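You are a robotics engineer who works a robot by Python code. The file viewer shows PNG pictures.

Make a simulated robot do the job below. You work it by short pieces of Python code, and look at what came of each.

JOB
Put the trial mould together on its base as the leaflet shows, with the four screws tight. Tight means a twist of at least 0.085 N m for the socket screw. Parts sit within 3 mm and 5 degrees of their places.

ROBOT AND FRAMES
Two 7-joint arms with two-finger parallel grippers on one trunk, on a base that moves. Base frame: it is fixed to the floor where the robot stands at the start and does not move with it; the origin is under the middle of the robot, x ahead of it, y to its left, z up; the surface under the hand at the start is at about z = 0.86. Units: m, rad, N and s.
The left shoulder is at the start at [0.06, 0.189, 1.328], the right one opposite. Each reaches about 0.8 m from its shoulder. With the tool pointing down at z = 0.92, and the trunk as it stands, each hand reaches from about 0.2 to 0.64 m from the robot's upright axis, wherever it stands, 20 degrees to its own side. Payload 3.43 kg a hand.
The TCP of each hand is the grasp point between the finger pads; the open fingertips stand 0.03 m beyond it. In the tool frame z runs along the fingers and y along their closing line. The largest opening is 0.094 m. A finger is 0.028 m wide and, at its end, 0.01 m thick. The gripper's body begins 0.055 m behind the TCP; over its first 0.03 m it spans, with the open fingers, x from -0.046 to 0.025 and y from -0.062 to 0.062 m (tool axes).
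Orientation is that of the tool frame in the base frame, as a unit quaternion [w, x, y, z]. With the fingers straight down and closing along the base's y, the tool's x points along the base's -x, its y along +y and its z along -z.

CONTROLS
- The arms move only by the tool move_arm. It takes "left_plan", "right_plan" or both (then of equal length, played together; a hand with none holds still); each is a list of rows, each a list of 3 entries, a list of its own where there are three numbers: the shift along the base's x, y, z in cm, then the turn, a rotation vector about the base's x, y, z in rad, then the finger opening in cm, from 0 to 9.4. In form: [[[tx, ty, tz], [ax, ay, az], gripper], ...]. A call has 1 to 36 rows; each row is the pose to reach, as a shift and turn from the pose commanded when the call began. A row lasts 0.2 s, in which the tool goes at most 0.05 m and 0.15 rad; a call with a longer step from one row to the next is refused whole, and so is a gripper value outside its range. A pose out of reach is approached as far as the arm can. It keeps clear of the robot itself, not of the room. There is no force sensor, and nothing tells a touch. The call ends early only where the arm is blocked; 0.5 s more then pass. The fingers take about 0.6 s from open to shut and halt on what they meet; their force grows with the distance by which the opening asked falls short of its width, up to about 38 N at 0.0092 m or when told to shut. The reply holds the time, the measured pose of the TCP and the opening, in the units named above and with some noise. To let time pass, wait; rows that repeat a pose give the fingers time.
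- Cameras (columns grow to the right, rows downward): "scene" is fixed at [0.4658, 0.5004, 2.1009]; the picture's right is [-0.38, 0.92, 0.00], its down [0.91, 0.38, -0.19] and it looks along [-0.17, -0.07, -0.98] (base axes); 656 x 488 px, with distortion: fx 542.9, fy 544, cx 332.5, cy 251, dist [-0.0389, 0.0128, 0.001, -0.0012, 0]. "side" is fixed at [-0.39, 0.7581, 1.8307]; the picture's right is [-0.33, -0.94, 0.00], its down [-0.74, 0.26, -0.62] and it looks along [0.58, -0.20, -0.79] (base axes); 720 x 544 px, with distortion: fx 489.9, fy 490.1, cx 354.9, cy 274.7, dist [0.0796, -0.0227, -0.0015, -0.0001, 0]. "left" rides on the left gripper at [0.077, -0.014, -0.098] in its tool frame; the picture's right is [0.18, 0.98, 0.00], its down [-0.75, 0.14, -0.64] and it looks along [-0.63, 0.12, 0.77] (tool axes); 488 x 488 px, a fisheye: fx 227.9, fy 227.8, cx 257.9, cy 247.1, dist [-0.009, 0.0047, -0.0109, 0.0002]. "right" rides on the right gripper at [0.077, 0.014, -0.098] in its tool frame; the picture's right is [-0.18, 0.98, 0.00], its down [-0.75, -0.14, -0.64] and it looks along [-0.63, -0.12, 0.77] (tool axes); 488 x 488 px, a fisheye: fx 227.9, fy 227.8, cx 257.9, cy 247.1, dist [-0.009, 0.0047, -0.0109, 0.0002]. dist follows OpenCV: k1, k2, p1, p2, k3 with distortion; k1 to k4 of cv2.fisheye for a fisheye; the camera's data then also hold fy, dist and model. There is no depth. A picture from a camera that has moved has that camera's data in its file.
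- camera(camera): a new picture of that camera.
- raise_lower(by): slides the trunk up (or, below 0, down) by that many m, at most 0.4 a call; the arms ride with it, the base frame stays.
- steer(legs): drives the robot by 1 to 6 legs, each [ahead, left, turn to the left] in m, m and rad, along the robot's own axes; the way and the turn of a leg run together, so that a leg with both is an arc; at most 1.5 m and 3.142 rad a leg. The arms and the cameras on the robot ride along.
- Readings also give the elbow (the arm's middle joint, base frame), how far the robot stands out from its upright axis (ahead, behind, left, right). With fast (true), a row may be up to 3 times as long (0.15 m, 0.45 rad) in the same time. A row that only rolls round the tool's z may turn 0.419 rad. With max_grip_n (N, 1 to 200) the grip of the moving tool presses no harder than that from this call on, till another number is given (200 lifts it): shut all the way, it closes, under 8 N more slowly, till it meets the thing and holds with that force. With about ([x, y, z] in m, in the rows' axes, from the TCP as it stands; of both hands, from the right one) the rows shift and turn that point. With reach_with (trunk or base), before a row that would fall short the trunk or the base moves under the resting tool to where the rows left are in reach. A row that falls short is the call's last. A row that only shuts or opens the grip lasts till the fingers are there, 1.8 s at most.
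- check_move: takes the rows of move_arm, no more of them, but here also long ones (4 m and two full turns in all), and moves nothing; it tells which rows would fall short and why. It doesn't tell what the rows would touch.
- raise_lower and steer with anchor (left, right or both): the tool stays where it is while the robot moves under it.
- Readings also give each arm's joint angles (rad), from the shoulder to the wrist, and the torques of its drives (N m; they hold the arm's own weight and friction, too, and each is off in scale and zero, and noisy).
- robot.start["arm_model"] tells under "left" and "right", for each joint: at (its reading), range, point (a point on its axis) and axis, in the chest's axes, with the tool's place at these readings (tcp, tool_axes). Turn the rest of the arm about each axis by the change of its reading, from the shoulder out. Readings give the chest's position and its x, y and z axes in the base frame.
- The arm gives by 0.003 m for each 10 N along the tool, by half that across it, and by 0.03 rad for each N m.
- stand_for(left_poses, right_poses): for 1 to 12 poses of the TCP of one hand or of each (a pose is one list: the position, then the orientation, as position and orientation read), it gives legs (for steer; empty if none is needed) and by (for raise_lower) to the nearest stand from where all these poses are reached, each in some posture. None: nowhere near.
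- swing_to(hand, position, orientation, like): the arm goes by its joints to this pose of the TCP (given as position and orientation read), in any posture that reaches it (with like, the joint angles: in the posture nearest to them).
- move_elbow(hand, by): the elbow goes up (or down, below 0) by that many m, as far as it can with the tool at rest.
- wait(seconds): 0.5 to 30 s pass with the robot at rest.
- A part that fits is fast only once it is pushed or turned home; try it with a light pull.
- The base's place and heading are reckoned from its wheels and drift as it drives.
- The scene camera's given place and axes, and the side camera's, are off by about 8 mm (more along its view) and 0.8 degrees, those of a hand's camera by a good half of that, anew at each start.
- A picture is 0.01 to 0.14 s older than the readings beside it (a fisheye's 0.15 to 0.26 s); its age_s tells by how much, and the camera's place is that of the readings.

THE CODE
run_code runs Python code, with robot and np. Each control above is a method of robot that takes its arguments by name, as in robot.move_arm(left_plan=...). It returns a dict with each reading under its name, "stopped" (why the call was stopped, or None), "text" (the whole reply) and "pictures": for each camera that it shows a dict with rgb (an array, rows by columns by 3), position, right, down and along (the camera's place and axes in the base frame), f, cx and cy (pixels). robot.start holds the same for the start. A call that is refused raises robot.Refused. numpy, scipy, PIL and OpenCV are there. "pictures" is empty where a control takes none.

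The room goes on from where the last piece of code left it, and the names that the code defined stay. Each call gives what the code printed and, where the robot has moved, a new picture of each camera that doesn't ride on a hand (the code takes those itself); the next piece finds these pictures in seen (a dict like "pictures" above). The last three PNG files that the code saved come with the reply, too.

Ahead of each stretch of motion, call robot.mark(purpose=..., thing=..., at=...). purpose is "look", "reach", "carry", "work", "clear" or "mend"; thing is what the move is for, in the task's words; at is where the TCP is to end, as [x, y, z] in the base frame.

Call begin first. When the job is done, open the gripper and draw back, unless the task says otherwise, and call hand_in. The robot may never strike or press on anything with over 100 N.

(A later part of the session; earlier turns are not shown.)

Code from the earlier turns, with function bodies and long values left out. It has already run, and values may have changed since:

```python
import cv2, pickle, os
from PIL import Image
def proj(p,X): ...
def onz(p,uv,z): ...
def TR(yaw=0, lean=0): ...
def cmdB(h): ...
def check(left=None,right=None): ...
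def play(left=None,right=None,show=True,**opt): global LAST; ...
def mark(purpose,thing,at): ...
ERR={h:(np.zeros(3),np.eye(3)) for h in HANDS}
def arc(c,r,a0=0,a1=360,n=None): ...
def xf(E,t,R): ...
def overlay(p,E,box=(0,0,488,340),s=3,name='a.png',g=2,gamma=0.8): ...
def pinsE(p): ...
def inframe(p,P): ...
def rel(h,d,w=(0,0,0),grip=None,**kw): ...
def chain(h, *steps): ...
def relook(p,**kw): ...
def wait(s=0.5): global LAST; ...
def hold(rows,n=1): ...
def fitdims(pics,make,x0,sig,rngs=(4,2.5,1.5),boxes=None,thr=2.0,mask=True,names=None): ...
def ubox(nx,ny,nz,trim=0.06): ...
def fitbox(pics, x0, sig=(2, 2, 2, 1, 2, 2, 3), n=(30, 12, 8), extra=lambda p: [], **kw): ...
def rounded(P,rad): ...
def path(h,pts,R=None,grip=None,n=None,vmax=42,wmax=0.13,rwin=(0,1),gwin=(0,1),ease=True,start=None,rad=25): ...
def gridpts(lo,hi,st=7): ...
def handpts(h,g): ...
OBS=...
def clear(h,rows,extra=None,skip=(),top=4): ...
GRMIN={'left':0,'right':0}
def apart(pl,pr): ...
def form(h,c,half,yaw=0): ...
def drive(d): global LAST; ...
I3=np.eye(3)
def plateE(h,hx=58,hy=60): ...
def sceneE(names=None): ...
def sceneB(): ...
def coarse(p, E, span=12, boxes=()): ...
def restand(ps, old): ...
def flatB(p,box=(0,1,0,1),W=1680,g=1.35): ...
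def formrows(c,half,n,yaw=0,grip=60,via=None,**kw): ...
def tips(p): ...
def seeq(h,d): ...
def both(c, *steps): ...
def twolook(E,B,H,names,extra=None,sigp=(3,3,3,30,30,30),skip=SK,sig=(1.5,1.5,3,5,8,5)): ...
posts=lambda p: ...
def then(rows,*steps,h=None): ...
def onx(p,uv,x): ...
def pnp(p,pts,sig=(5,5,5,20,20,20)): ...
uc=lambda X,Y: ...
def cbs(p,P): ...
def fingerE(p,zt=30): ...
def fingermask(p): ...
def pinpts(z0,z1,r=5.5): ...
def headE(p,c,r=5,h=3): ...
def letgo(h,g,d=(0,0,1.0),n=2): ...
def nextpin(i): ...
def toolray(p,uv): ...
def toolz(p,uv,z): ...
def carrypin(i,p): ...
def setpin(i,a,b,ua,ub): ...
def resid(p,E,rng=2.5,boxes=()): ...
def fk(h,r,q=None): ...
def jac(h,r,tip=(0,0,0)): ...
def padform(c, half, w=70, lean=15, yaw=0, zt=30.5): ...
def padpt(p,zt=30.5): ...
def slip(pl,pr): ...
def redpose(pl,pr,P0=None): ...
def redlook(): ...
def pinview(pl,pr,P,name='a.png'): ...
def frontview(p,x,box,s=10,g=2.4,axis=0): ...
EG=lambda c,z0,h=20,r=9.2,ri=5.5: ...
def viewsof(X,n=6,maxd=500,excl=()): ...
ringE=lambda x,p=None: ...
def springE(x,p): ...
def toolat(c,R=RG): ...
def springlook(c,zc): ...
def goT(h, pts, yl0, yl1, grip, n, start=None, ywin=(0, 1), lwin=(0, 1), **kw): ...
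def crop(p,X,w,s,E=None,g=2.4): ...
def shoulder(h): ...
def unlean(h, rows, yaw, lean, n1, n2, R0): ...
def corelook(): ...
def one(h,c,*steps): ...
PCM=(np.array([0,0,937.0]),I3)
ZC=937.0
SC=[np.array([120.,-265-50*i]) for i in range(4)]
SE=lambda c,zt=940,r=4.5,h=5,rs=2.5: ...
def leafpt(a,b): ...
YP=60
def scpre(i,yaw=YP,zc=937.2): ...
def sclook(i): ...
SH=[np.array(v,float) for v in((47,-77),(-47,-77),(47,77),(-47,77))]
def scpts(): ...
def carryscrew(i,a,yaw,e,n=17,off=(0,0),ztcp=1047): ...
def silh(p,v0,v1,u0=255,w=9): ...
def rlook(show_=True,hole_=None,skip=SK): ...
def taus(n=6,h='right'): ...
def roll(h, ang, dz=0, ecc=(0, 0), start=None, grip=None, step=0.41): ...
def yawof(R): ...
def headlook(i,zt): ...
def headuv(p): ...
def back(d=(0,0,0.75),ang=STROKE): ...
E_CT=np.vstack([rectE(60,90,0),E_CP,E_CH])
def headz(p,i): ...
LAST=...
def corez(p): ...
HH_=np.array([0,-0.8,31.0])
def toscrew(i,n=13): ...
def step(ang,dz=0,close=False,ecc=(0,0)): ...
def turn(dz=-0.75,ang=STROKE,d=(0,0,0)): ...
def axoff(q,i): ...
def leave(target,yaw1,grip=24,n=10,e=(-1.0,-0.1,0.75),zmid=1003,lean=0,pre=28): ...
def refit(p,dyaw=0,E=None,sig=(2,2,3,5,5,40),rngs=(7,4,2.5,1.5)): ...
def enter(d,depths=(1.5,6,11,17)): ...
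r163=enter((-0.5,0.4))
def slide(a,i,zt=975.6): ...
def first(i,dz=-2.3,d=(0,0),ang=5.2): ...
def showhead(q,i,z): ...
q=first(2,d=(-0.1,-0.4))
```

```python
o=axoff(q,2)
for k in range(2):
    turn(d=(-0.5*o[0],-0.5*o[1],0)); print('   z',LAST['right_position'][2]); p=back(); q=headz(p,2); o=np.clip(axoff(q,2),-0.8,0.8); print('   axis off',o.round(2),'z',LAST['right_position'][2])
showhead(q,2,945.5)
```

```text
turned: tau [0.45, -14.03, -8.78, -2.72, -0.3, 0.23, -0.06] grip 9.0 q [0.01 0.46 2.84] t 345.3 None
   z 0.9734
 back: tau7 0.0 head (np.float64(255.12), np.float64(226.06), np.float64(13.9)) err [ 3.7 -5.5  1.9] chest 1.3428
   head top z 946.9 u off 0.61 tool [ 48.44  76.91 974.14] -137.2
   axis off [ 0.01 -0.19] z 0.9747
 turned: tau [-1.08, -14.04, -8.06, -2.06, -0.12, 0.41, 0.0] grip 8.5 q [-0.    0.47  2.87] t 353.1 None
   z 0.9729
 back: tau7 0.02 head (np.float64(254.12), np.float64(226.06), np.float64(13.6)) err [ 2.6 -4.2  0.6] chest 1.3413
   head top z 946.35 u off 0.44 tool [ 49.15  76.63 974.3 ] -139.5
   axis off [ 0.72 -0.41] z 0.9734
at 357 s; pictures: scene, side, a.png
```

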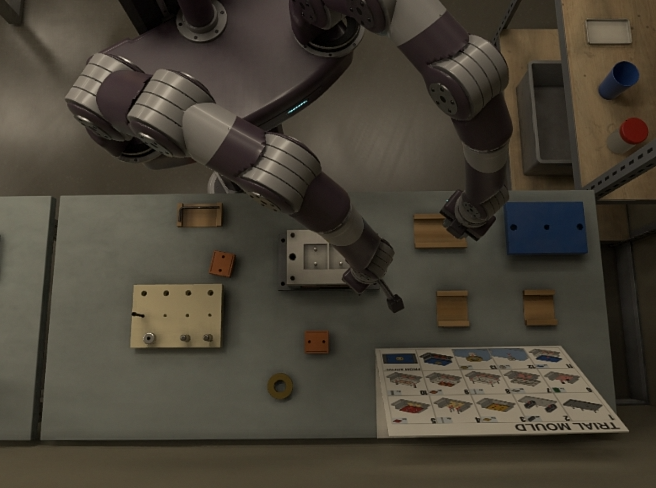

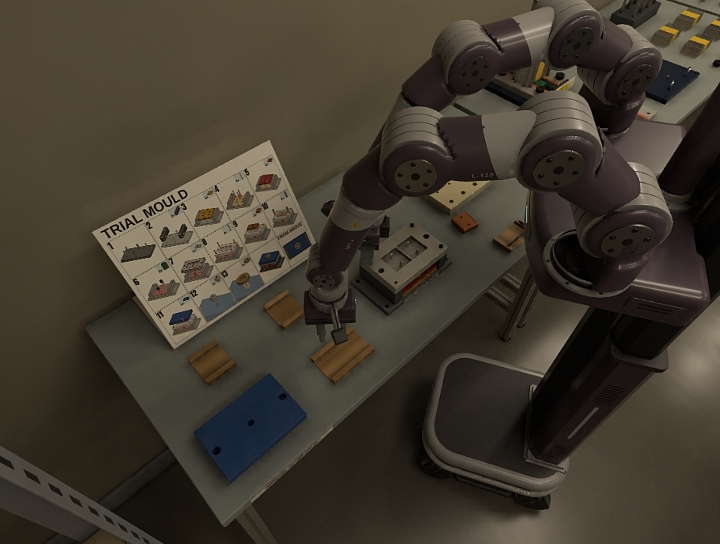

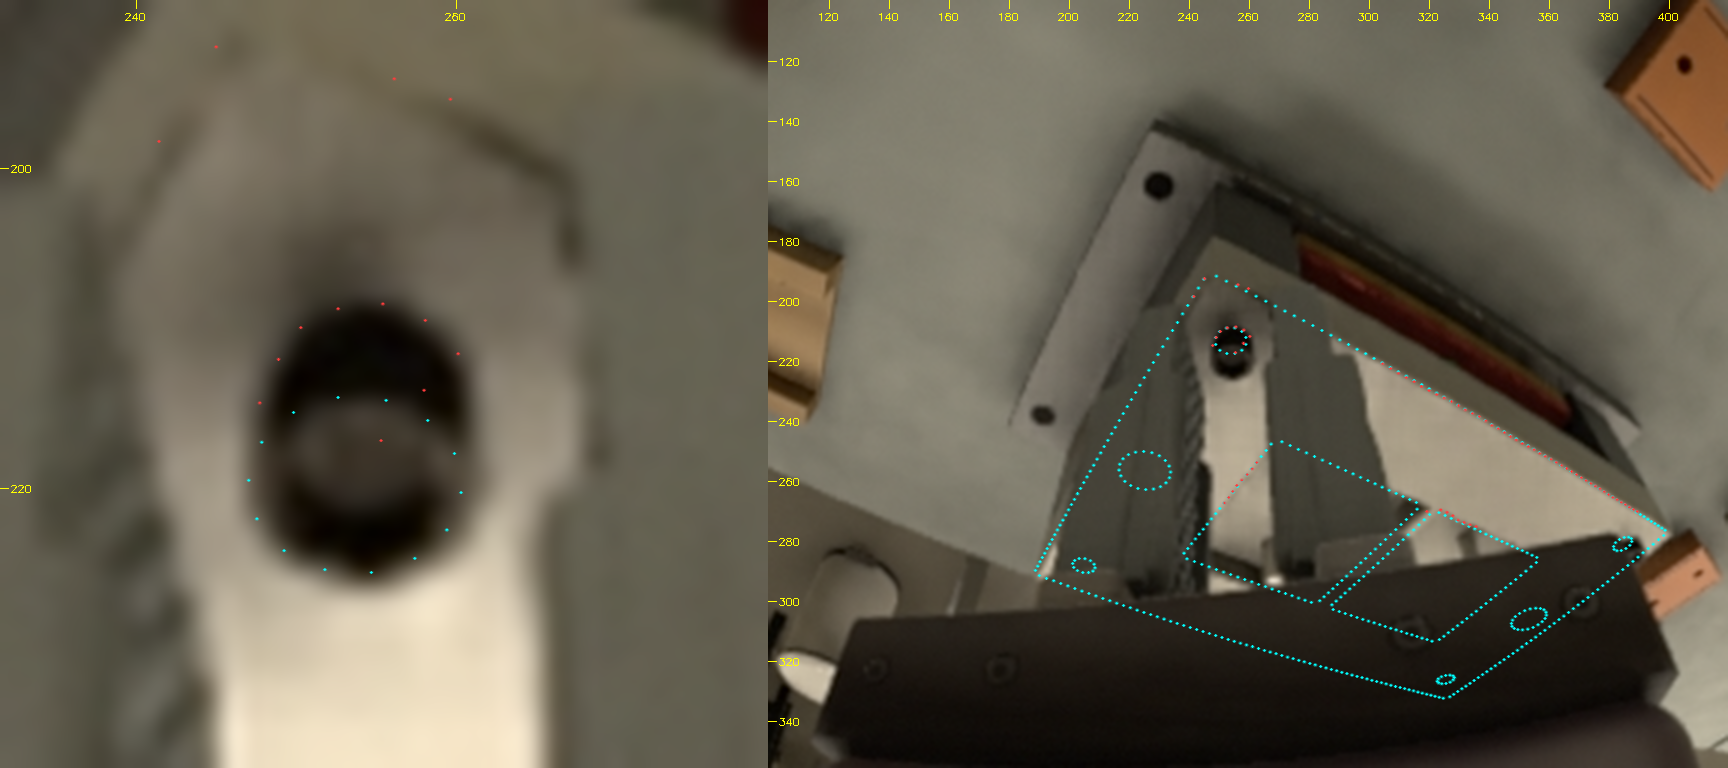

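```python
def blob(p):
    g=cv2.resize(p['img'][200:240,248:261].astype(np.float32).mean(2),None,fx=8,fy=8,interpolation=cv2.INTER_CUBIC); v=(np.arange(g.shape[0])+0.5)/8-0.5+200
    col=g[:,36:68].mean(1); m=col.min(); top=col[(v>203)&(v<205.5)].mean(); bot=col[(v>231)&(v<234)].mean()
    a=v[np.where((col<0.5*(m+top))&(v>205.5))[0].min()]; b=v[np.where((col<0.5*(m+bot))&(v<231))[0].max()]; return round(b-a,2)
for k in range(3):
    turn(d=(-0.5*o[0],-0.5*o[1],-0.25)); print('   z',LAST['right_position'][2]); p=back(); q=headz(p,2); o=np.clip(axoff(q,2),-0.8,0.8); print('   axis off',o.round(2),'z',LAST['right_position'][2],'blob',blob(p))
showhead(q,2,943)
```

```text
turned: tau [-1.06, -13.66, -7.97, -2.04, -0.18, 0.54, -0.03] grip 8.6 q [0.   0.48 2.86] t 360.8 None
   z 0.9725
 back: tau7 -0.06 head (np.float64(256.0), np.float64(224.94), np.float64(12.9)) err [ 3.1 -4.2  0.6] chest 1.3428
   head top z 943.55 u off 1.08 tool [ 48.97  77.62 973.27] -135.3
   axis off [0.57 0.49] z 0.9731 blob 16.75
 turned: tau [-1.66, -13.6, -7.9, -2.35, 0.03, -0.11, 0.02] grip 8.5 q [-0.    0.49  2.87] t 368.8 None
   z 0.972
 back: tau7 0.02 head (np.float64(255.44), np.float64(223.69), np.float64(13.2)) err [ 4.1 -5.3  0. ] chest 1.3428
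   head top z 943.85 u off 0.82 tool [ 48.24  76.81 973.6 ] -139.6
   axis off [-0.19 -0.23] z 0.9723 blob 15.62
 turned: tau [-1.36, -13.31, -7.33, -1.82, -0.12, 0.08, 0.0] grip 8.7 q [-0.    0.48  2.86] t 376.3 None
   z 0.9731
 back: tau7 -0.06 head (np.float64(256.12), np.float64(223.56), np.float64(13.1)) err [ 3.7 -4.3  1.3] chest 1.3454
   head top z 942.0 u off 1.3 tool [ 48.89  77.48 973.2 ] -135.2
   axis off [0.49 0.35] z 0.9733 blob 15.25
at 380 s; pictures: scene, side, a.png
```

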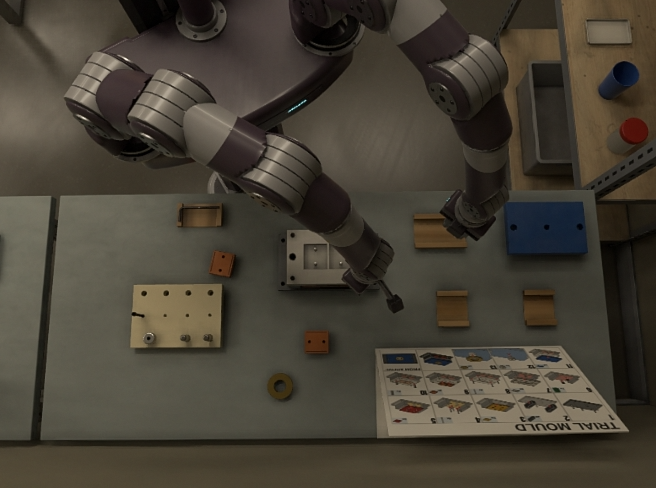

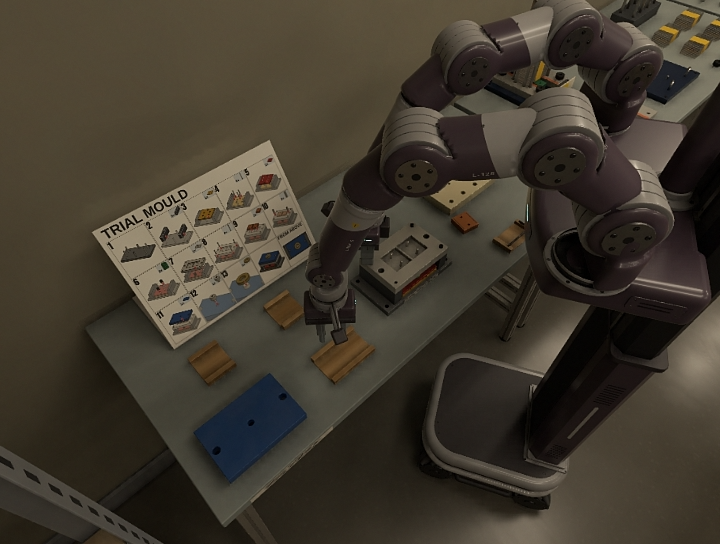

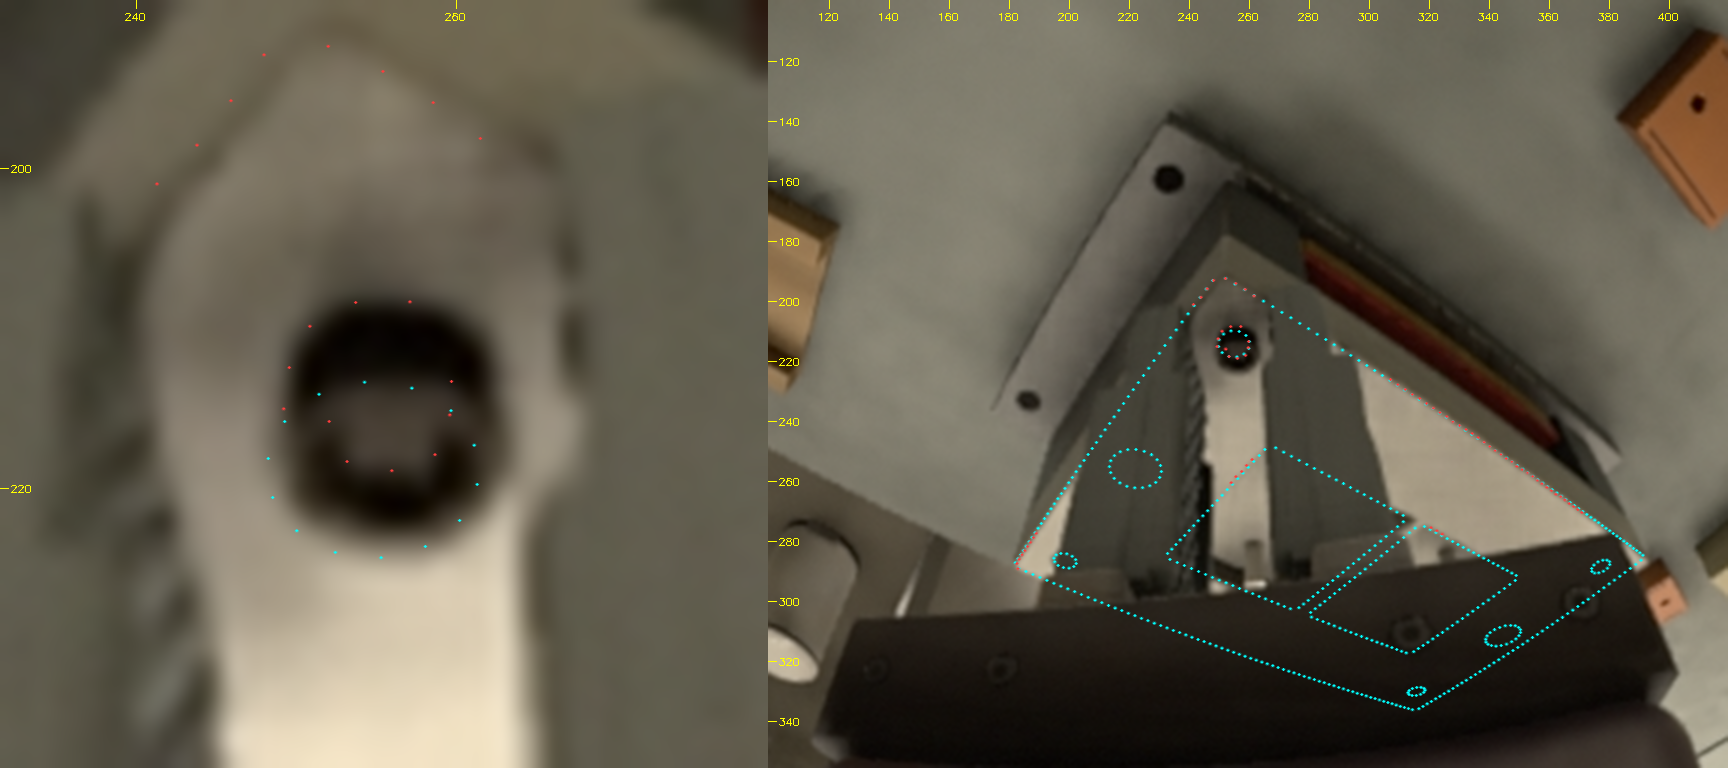

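```python
turn(dz=-0.4,ang=4.2,d=(-0.2,-0.2,-0.2))
T3=[]
for k in range(6):
    T3.append(step(0.1))
print(np.mean(T3)+0.015)
```

```text
turned: tau [-0.57, -13.27, -7.15, -1.5, -0.08, 0.32, 0.08] grip 8.6 q [0.01 0.48 1.32] t 383.6 None
 step 0.10: tau [-0.1, 0.64, 0.15] q [0.01 0.48 1.42] grip 8.70 lag deg 0.35 t 384.2
 step 0.10: tau [-0.29, 0.58, 0.1] q [0.02 0.47 1.52] grip 8.70 lag deg 0.23 t 384.8
 step 0.10: tau [-0.32, 0.69, 0.01] q [0.01 0.48 1.63] grip 8.80 lag deg 0.23 t 385.3
 step 0.10: tau [-0.15, 0.78, 0.01] q [0.   0.48 1.74] grip 8.80 lag deg 0.41 t 385.9
 step 0.10: tau [-0.25, 0.83, -0.02] q [0.02 0.47 1.82] grip 8.80 lag deg -0.11 t 386.4
 step 0.10: tau [-0.11, 0.92, 0.04] q [0.01 0.47 1.93] grip 8.70 lag deg -0.0 t 386.9
0.06333333333333332
at 387 s; pictures: scene, side
```

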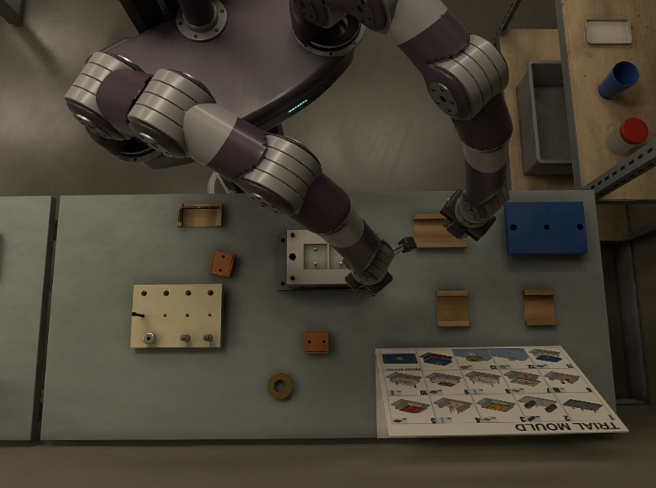

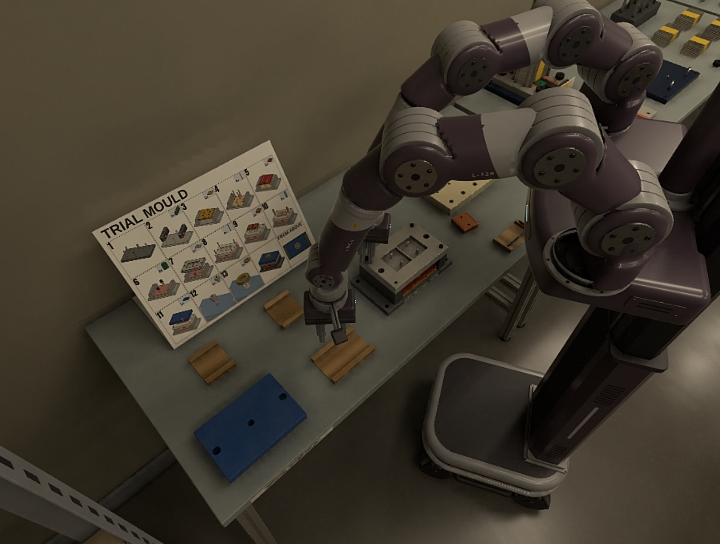

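```python
OBS['head2']=([SH[2][0]-4.5,SH[2][1]-4.5,937],[SH[2][0]+4.5,SH[2][1]+4.5,942.5])
def leave(target,yaw1,grip=24,n=10,e=(-1.0,-0.1,0.75),zmid=1003,lean=0,pre=28,ywin=(0.0,0.88)):
    t,R=cmdB('right'); q=LAST['right_joint angles']; ang=2*q[4] if abs(q[5])<0.03 else 0
    rows=[(t+[0,0,0.5],R,20)]
    if abs(ang)>0.3:
        rr=roll('right',-ang,0,start=rows[-1]); m=len(rr); rows+=[(r_[0]+[0,0,0.45*(i+1)],r_[1],20) for i,r_ in enumerate(rr)]
    ERR['right']=(np.array(e,float),I3); s=rows[-1]; y0=yawof(s[1]); y0+=360*np.round((yaw1-y0)/360); t=s[0]+ERR['right'][0]; target=np.array(target,float)
    print('yaw',y0,'->',yaw1)
    rows+=goT('right',[[t[0],t[1],zmid],target+[0,0,pre],target],(y0,0),(yaw1,lean),grip,n,start=s,rad=18,ywin=ywin,gwin=(0.1,0.6))
    clear('right',rows[2:],top=4); check(right=rows); return rows
rows=leave(scpre(3),60,n=19,e=(-0.7,-1.2,1.2))
```

```text
yaw -50.2259363159924 -> 60
max step 40.2 0.144
right 18 rows; nearest: [('head2', (-1.3, 0)), ('core', (4.2, 0)), ('sc3', (4.4, 17)), ('head0', (24.0, 5))]
every row is in reach
at 387 s; pictures: scene, side
```

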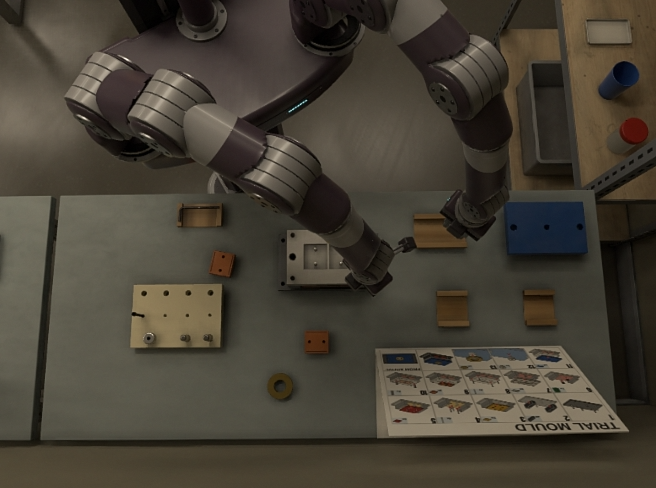

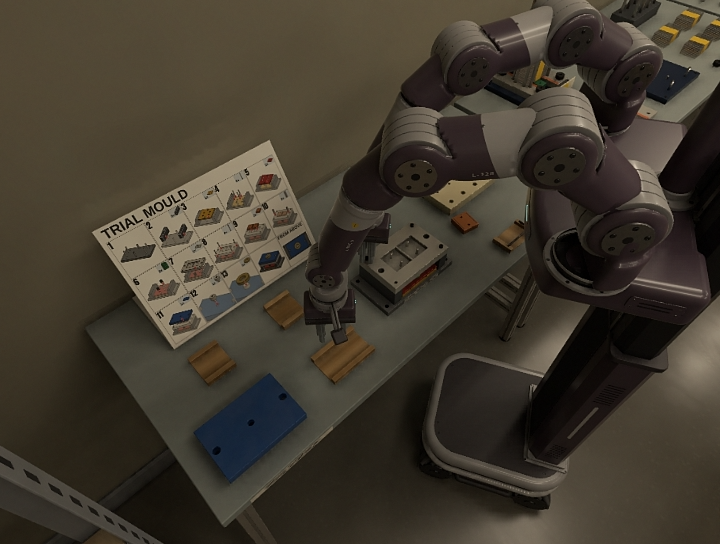

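```python
mark('reach','socket screw',scpre(3))
r=play(right=hold(rows))
r170=sclook(3)
```

```text
right B [ 124.5 -417.2  968.3] err [ 4.5 -3.8  1.3] rot [-0.18  0.54  0.36] grip 23.4 q [ 0.82  0.78  0.66  1.7  -0.74  0.01 -0.6 ] tau [-0.76, -11.38, -7.05, -0.89, -0.15, -0.11, 0.0]
t 392.0 stopped None chest z 1.3451
right 170 moved [ 0.98 -0.75 -0.25 -3.37  5.4   3.59] +- [0.26 0.12 0.3  1.45 2.27 0.62] {'I1a': [-0.3, 0.5], 'I1b': [-0.1, 0.5]} edges 538 0.25
   tool [ 120.29 -415.35  967.95] [-0.01  0.38 60.21] err [ 0.28 -1.95  0.95] [-3.4  5.4  3.6]
at 392 s; pictures: scene, side, a.png
```

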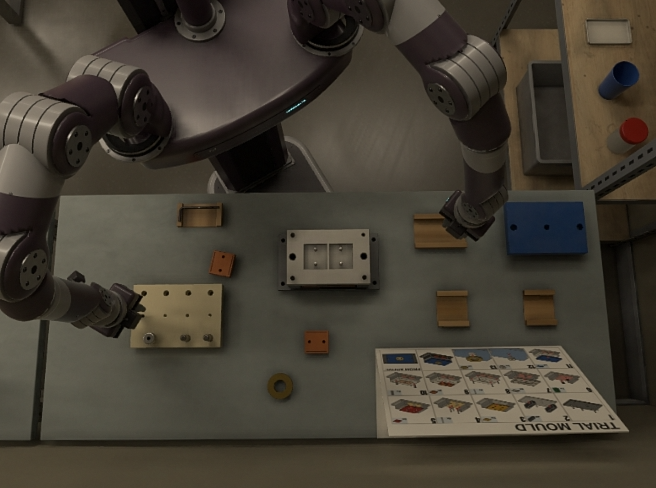

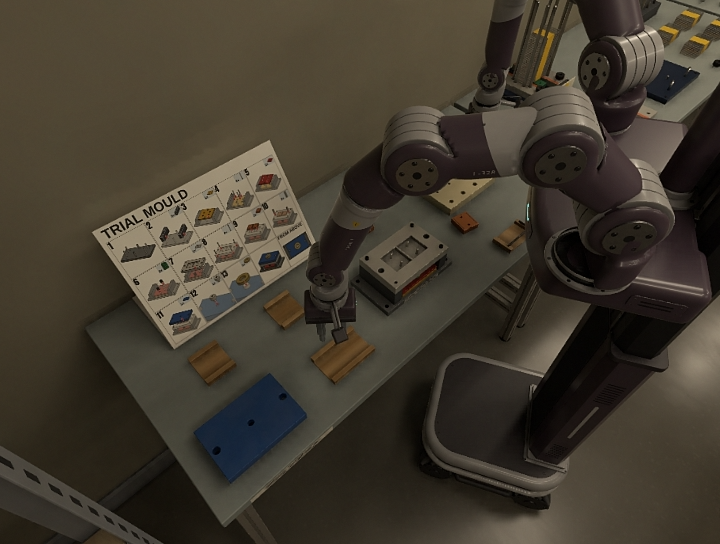

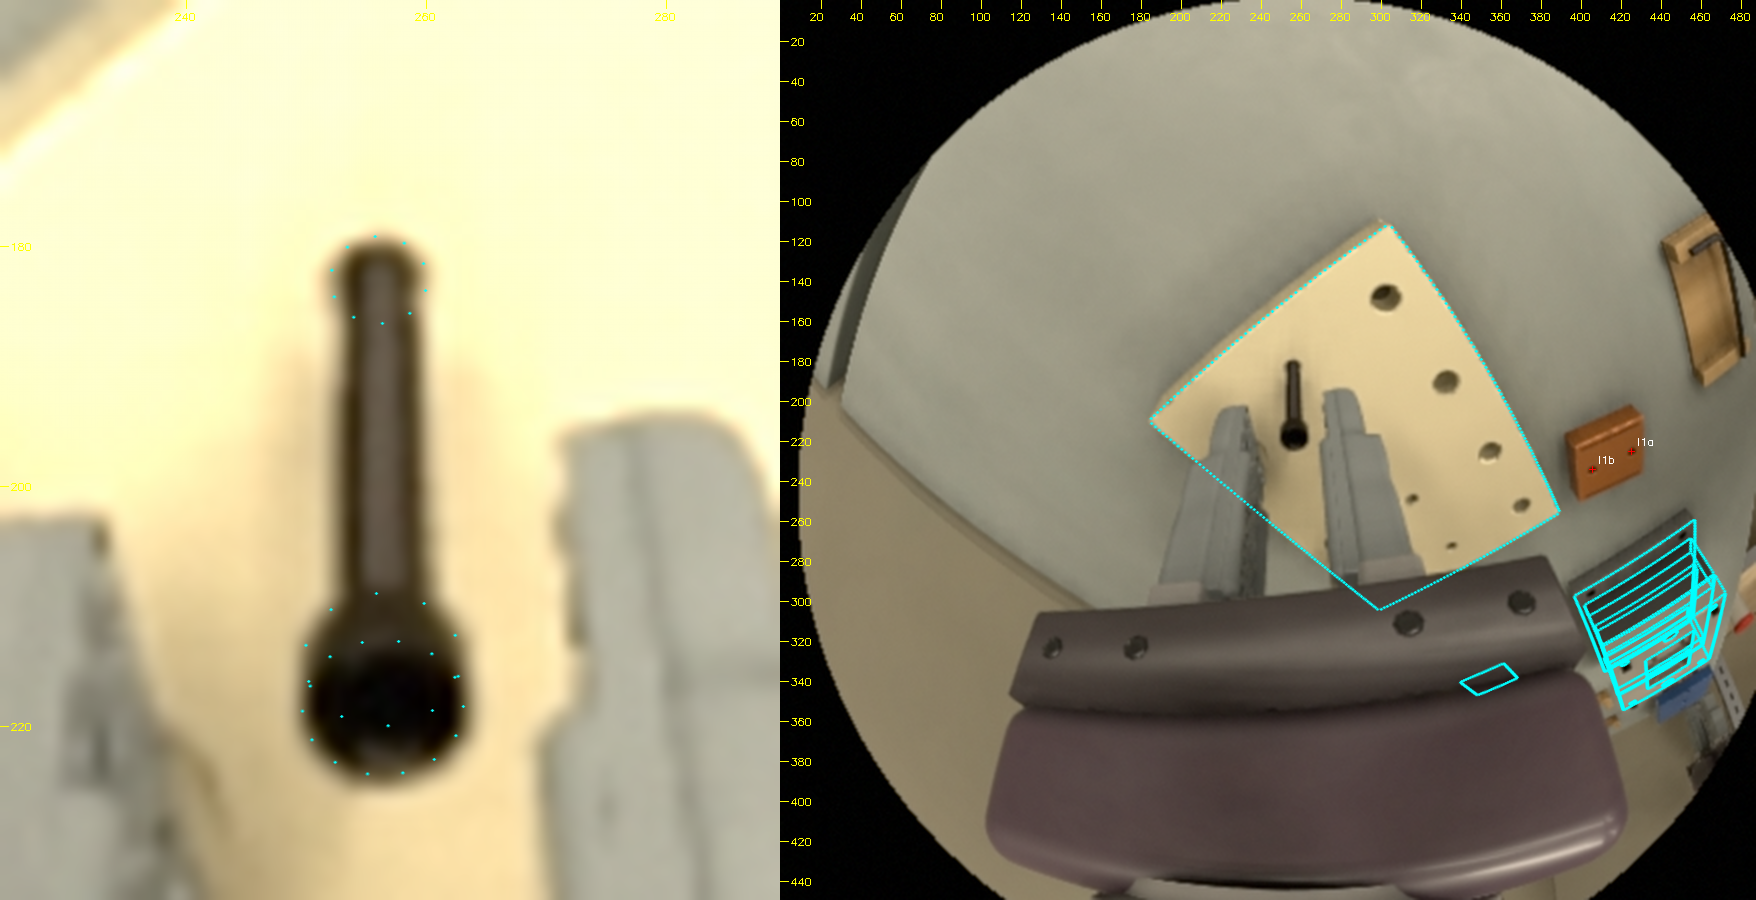

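```python
OBS['ejpins']=([-20,-35,900],[20,35,944])
def carryscrew(i,a,yaw,e,n=17,off=(0,0),ztcp=1050,up=15):
    OBS.pop('sc%d'%i,None); t,R=cmdB('right'); tt,RR=a['tool']; y0=YP; Rn=ERR['right'][1].T@TR(y0)
    d=np.r_[SC[i]+off,937.2]-TR(y0)@HH_-tt; print('shift',d.round(2))
    rows=[(t+d,Rn,15),(t+d,Rn,0)]; GRMIN['right']=8.5; s=t+d; ERR['right']=(np.array(e,float),I3)
    rows+=goT('right',[s+ERR['right'][0]+[0,0,50],np.r_[SH[i],0]*0.5+np.r_[SC[i],0]*0.5+[0,0,ztcp+up],np.r_[SH[i],ztcp+up]-TR(yaw)@[0,-0.8,0],np.r_[SH[i],ztcp]-TR(yaw)@[0,-0.8,0]],(y0,0),(yaw,0),0,n,start=rows[-1],rad=22,ywin=(0.02,0.94))
    clear('right',rows[2:],scpts(),skip=('rack','table'),top=5); check(right=rows); return rows
sv=dict(ERR)
rows=carryscrew(3,r170,205,e=(1.5,0.6,0.8),n=25,off=(0.35,0.6))
```

```text
shift [-0.63  1.35  0.25]
max step 32.5 0.137
right 25 rows; nearest: [('core', (8.0, 24)), ('ejpins', (16.0, 18)), ('pin3', (16.5, 17)), ('pin1', (18.1, 19)), ('pin2', (26.0, 17))]
every row is in reach
at 392 s; pictures: scene, side
```

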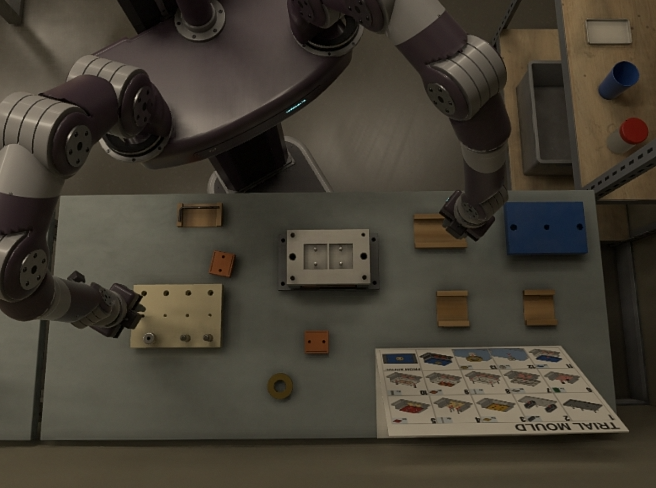

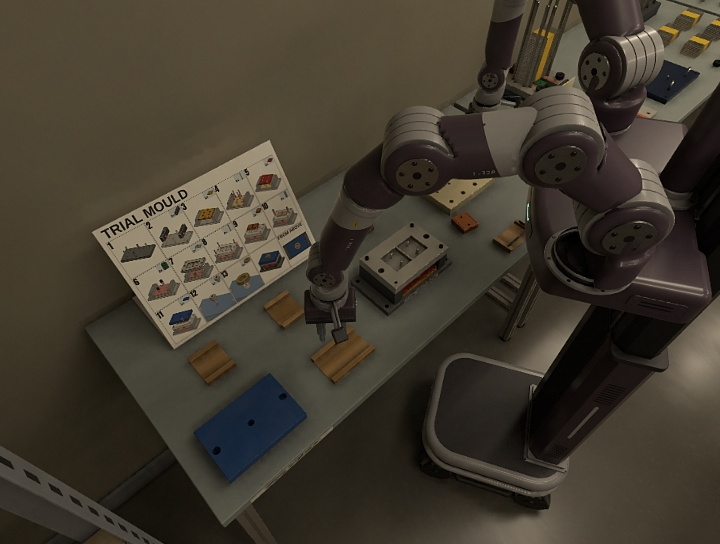

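```python
L=[cmdB('left')+(30,)]
apart(L,[(np.r_[SH[3],973],TR(y),20) for y in range(0,360,15)]); apart(L,rows)
mark('carry','socket screw',rows[-1][0]+ERR['right'][0])
r=play(right=hold(rows))
r171=rlook(); t,R=r171['tool']
for z in(100,108): print(z,(t+R@[0,-0.8,z]).round(2),proj(r171,t+R@[0,-0.8,z]).round(2))
print([(a,float(b)) for a,b,c in silh(r171,177,190,255,8)]); print(proj(r171,np.r_[SH[3],ZC]),headuv(r171))
```

```text
hands apart 34.8 19
hands apart 84.6 26
right B [ -44.3   71.8 1049.1] err [ 3.9 -3.9 -0.1] rot [0.34 0.   0.11] grip 8.3 q [-0.74  1.1  -0.25  1.92 -0.    0.38 -2.31] tau [-0.49, -14.13, -7.98, -2.74, -0.24, -0.1, -0.01]
t 399.0 stopped None chest z 1.3418
right 171 moved [-0.18  2.66  0.29  1.77 -0.06 -0.01] +- [0.25 0.13 0.21 0.91 1.75 0.51] {'BH2': [0.9, 0.0], 'BH3': [0.7, 0.1], 'I1a': [0.1, -0.1], 'I1b': [-0.0, 0.1]} edges 714 0.39
   tool [ -46.84   78.93 1050.29] [   0.03    0.14 -155.  ] err [1.32 3.26 1.09] [ 1.8 -0.1 -0. ]
100 [-47.17  79.83 950.29] [[254.89 176.42]]
108 [-47.17  79.85 942.29] [[254.91 173.27]]
[(177, 253.83), (178, 253.86), (179, 253.94), (180, 253.97), (181, 253.98), (182, 253.93), (183, 253.81), (184, 253.94), (185, 254.35), (186, 254.14), (187, 254.02), (188, 254.11), (189, 254.17), (190, 254.19)]
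[[257.8117 171.8114]] (np.float64(253.5), np.float64(222.44), np.float64(11.1))
at 399 s; pictures: scene, side, a.png
```

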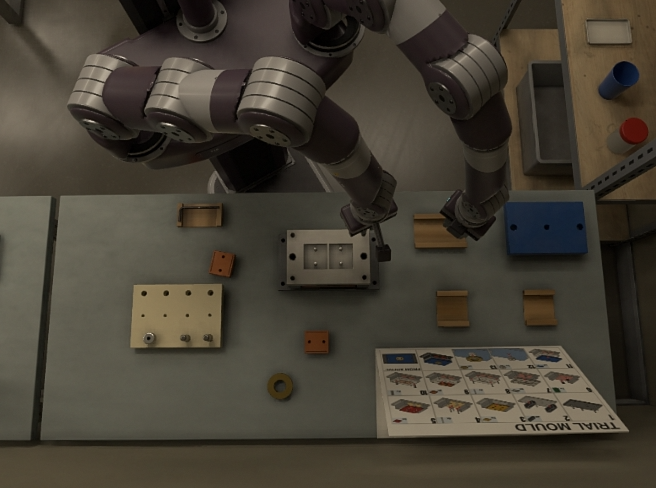

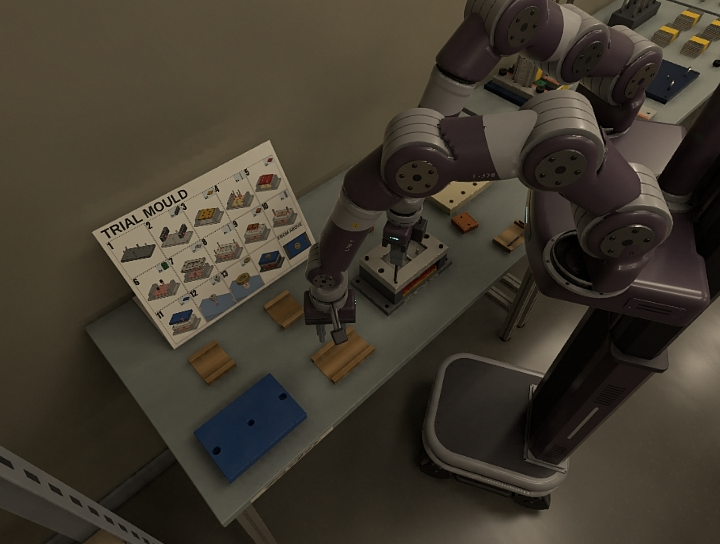

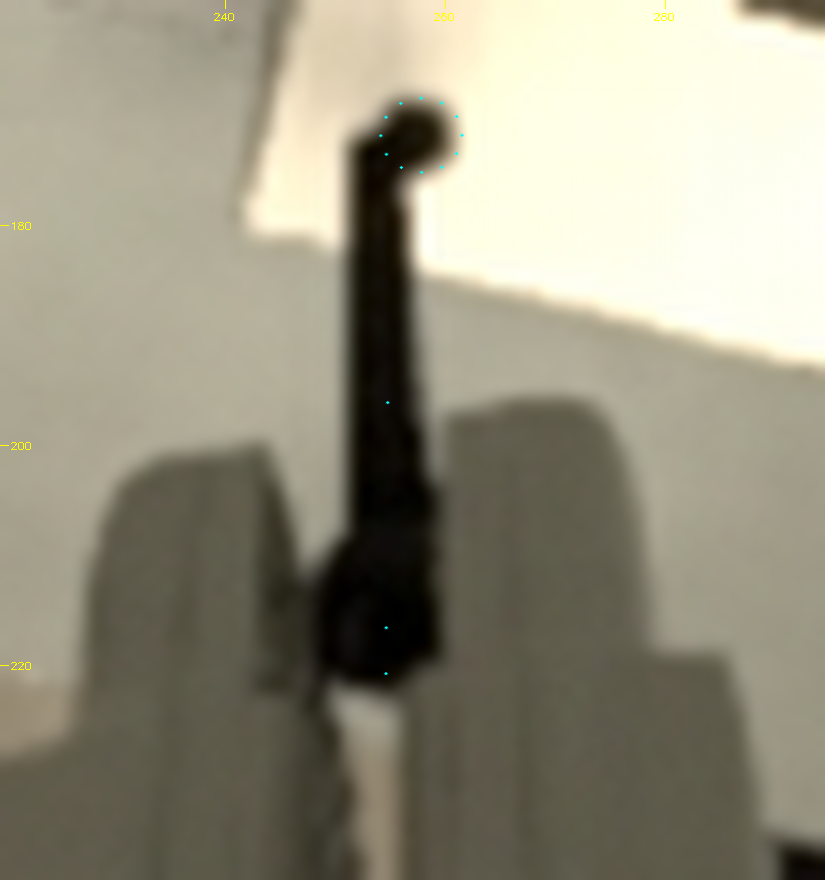

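```python
tp=onz(r171,np.array([[253.8,173.3]]),942.3)[0]; hl=onz(r171,np.array([[257.35,171.7]]),937)[0]; print(tp.round(2),hl.round(2),(hl-tp).round(2))
t,R=cmdB('right'); d=np.r_[(hl-tp)[0]*0.8,-2.3,-2.0]
r=play(right=hold([(t+d,R,0)],2))
r172=rlook(); t,R=r172['tool']
for z in(108,): print(z,(t+R@[0,-0.8,z]).round(2),proj(r172,t+R@[0,-0.8,z]).round(2))
print([(a,float(b)) for a,b,c in silh(r172,177,182,254,8)]); print(proj(r172,np.r_[SH[3],ZC]),headuv(r172))
Image.fromarray(np.hstack([overlay(r172,np.array([[*(t+R@[0,-0.8,108.]),0,0,1],[*SH[3],ZC,0,0,1]]),(244,160,268,190),30,None,g=g,gamma=ga) for g,ga in((1.3,0.8),(5,0.7))])).save('a.png')
```

```text
[-47.46  80.87 942.3 ] [-47.    77.47 937.  ] [ 0.46 -3.4  -5.3 ]
right B [ -44.5   68.7 1047. ] err [ 3.3 -4.7 -0.2] rot [0.23 0.   0.11] grip 8.3 q [-0.74  1.1  -0.25  1.92 -0.    0.37 -2.32] tau [-0.51, -14.06, -8.17, -2.61, -0.19, -0.11, -0.04]
t 399.8 stopped None chest z 1.3418
right 172 moved [ 0.34 -1.56 -0.97  0.6  -1.35 -0.11] +- [0.24 0.13 0.2  0.88 1.75 0.51] {'BH2': [0.8, 0.1], 'BH3': [0.7, 0.2], 'I1a': [0.1, -0.0], 'I1b': [0.0, 0.1]} edges 735 0.37
   tool [ -46.13   75.07 1047.33] [   0.15    0.16 -155.01] err [1.66 1.69 0.13] [ 2.4 -1.4 -0.1]
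108 [-46.31  76.05 939.33] [[254.91 173.27]]
[(177, 253.67), (178, 253.76), (179, 253.93), (180, 253.96), (181, 253.96), (182, 253.96)]
[[253.7922 172.8016]] (np.float64(253.56), np.float64(222.56), np.float64(11.2))
at 400 s; pictures: scene, side, a.png
```

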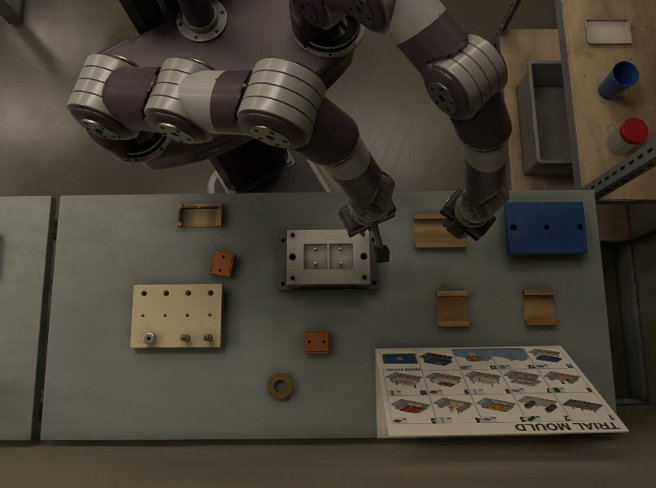

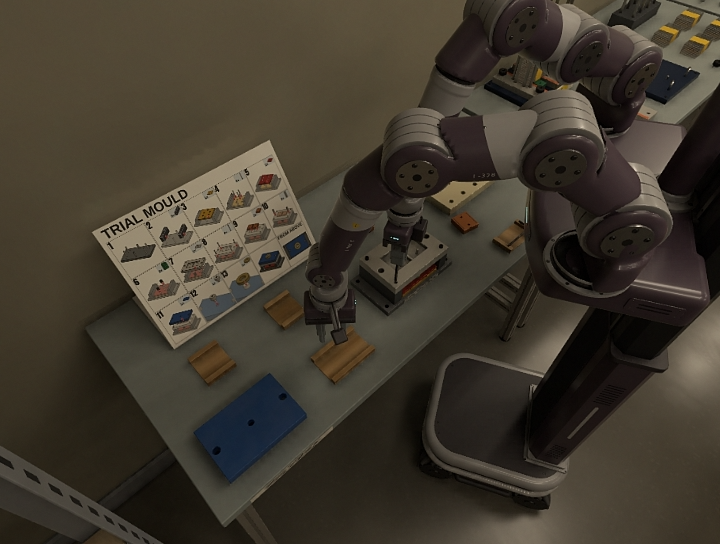

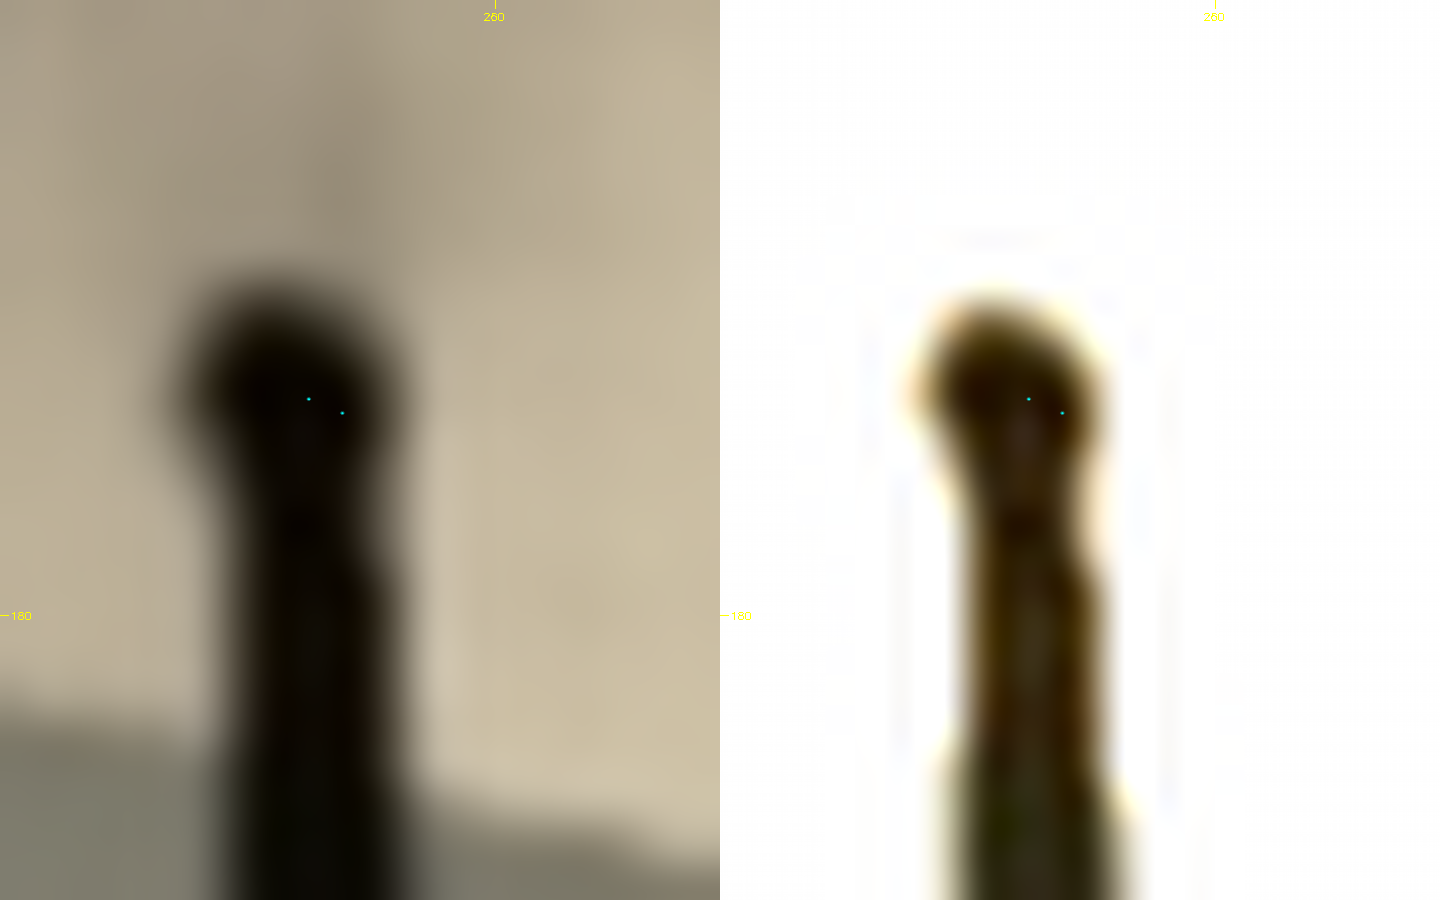

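```python
r173=enter((-0.3,0.6),(0.5,4,9,15)); print([(a,float(b)) for a,b,c in silh(r173,183,190,254,8)])
```

```text
right B [ -44.1   68.9 1033.4] err [ 4.  -5.1  1.2] rot [0.23 0.   0.11] grip 8.3 q [-0.74  1.13 -0.24  1.9  -0.    0.34 -2.31] tau [-0.8, -14.55, -8.14, -2.29, -0.22, -0.25, 0.01]
t 401.1 stopped None chest z 1.3418
force [-0.9 -0.6  1.5]
right 173 moved [ 0.51  0.08  1.21 -0.61  1.31 -0.35] +- [0.22 0.12 0.19 0.89 1.74 0.53] {'BH2': [0.8, 0.2], 'BH3': [0.8, 0.2], 'I1a': [0.2, -0.1], 'I1b': [0.1, 0.1]} edges 720 0.45
   tool [ -45.92   75.75 1033.54] [   0.04    0.13 -155.03] err [2.17 1.78 1.34] [ 1.8 -0.1 -0.5]
axis at core top [-46.25  76.65 937.  ] head (np.float64(253.44), np.float64(222.69), np.float64(11.2))
[(183, 253.94), (184, 253.96), (185, 253.9), (186, 253.99), (187, 253.99), (188, 254.0), (189, 254.11), (190, 254.05)]
at 401 s; pictures: scene, side, a.png
```

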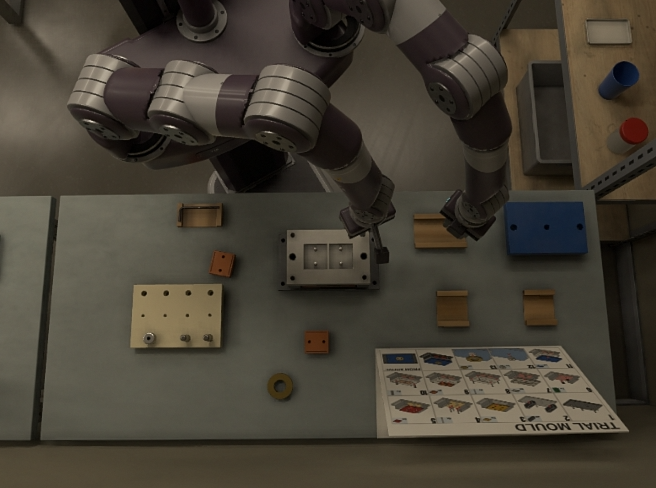

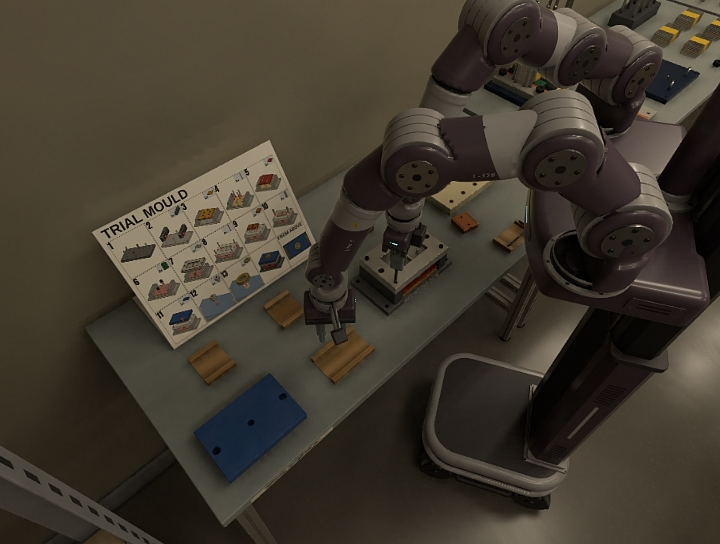

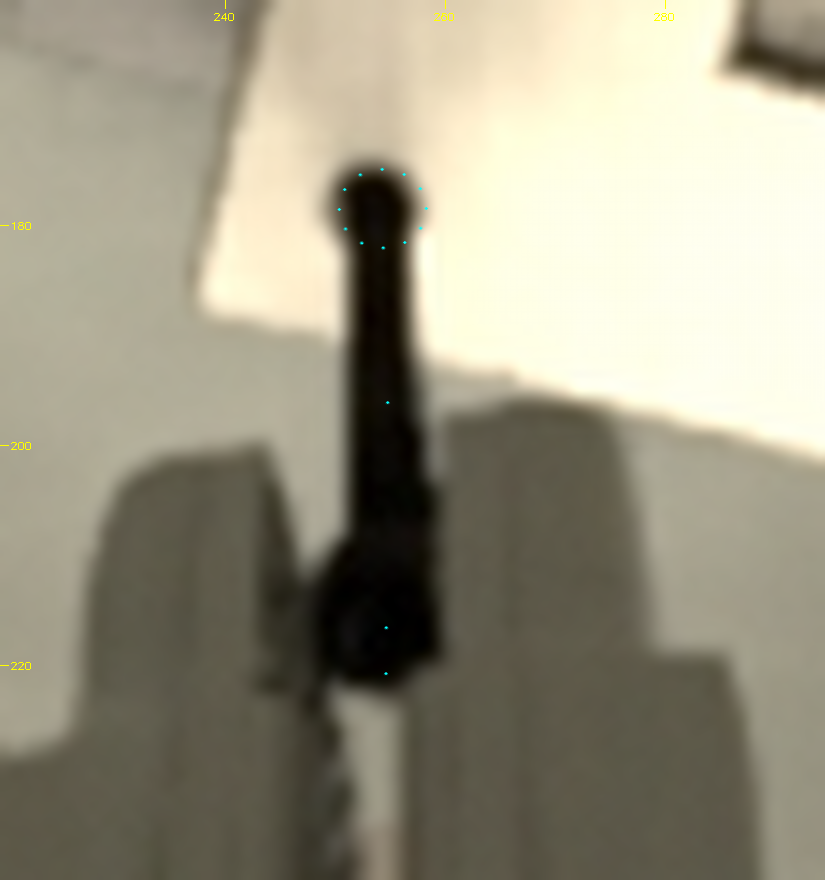

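```python
def slide(a,i,zt=975.6,extra=(0,0)):
    t,R=cmdB('right'); t0,R0=a['tool']; d=np.r_[(SH[i]-(t0+R0@[0,-0.8,50])[:2])*0.7+extra,0]; D=t0[2]-zt
    rows=[(t+d*min(1,f*3)+[0,0,-D*f],R,0) for f in(0.07,0.16,0.3,0.5,0.7,0.85,0.95,1.0)]
    mark('carry','socket screw',rows[-1][0]+ERR['right'][0]); tau0=np.array(LAST['right_joint torques']); r=play(right=hold(rows))
    J=jac('right',r); print('force',np.linalg.lstsq(J[:3].T,np.array(r['right_joint torques'])-tau0,rcond=None)[0].round(1))
    a=headlook(i,948); t,R=a['tool']; print('axis at core top',(t+R@[0,-0.8,t[2]-937]).round(2),'head',headuv(a)); return a
r174=slide(r173,3,976.5,(-0.25,0.45))
```

```text
right B [-46.   71.3 977.5] err [ 2.9 -3.4  2.3] rot [0.34 0.   0.11] grip 8.2 q [-0.74  1.27 -0.2   1.79 -0.    0.27 -2.31] tau [0.84, -11.82, -6.44, -1.52, -0.31, 0.13, -0.03]
t 403.0 stopped None chest z 1.3419
force [ 3.6 -1.7 -5.9]
right 174 moved [ 0.21  0.07  0.36 -3.    2.64  1.07] +- [0.13 0.08 0.15 0.8  1.73 0.59] {'BH2': [0.0, 0.3], 'BH3': [-0.0, -0.2], 'I1a': [-0.1, -0.0], 'I1b': [-0.1, 0.1]} edges 579 0.51
   tool [-46.49  76.58 976.86] [  -0.22   -0.05 -154.97] err [2.38 1.85 1.7 ] [-1.2  2.5  0.6]
axis at core top [-46.93  77.25 937.  ] head (np.float64(253.38), np.float64(223.44), np.float64(11.4))
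at 403 s; pictures: scene, side, a.png
```

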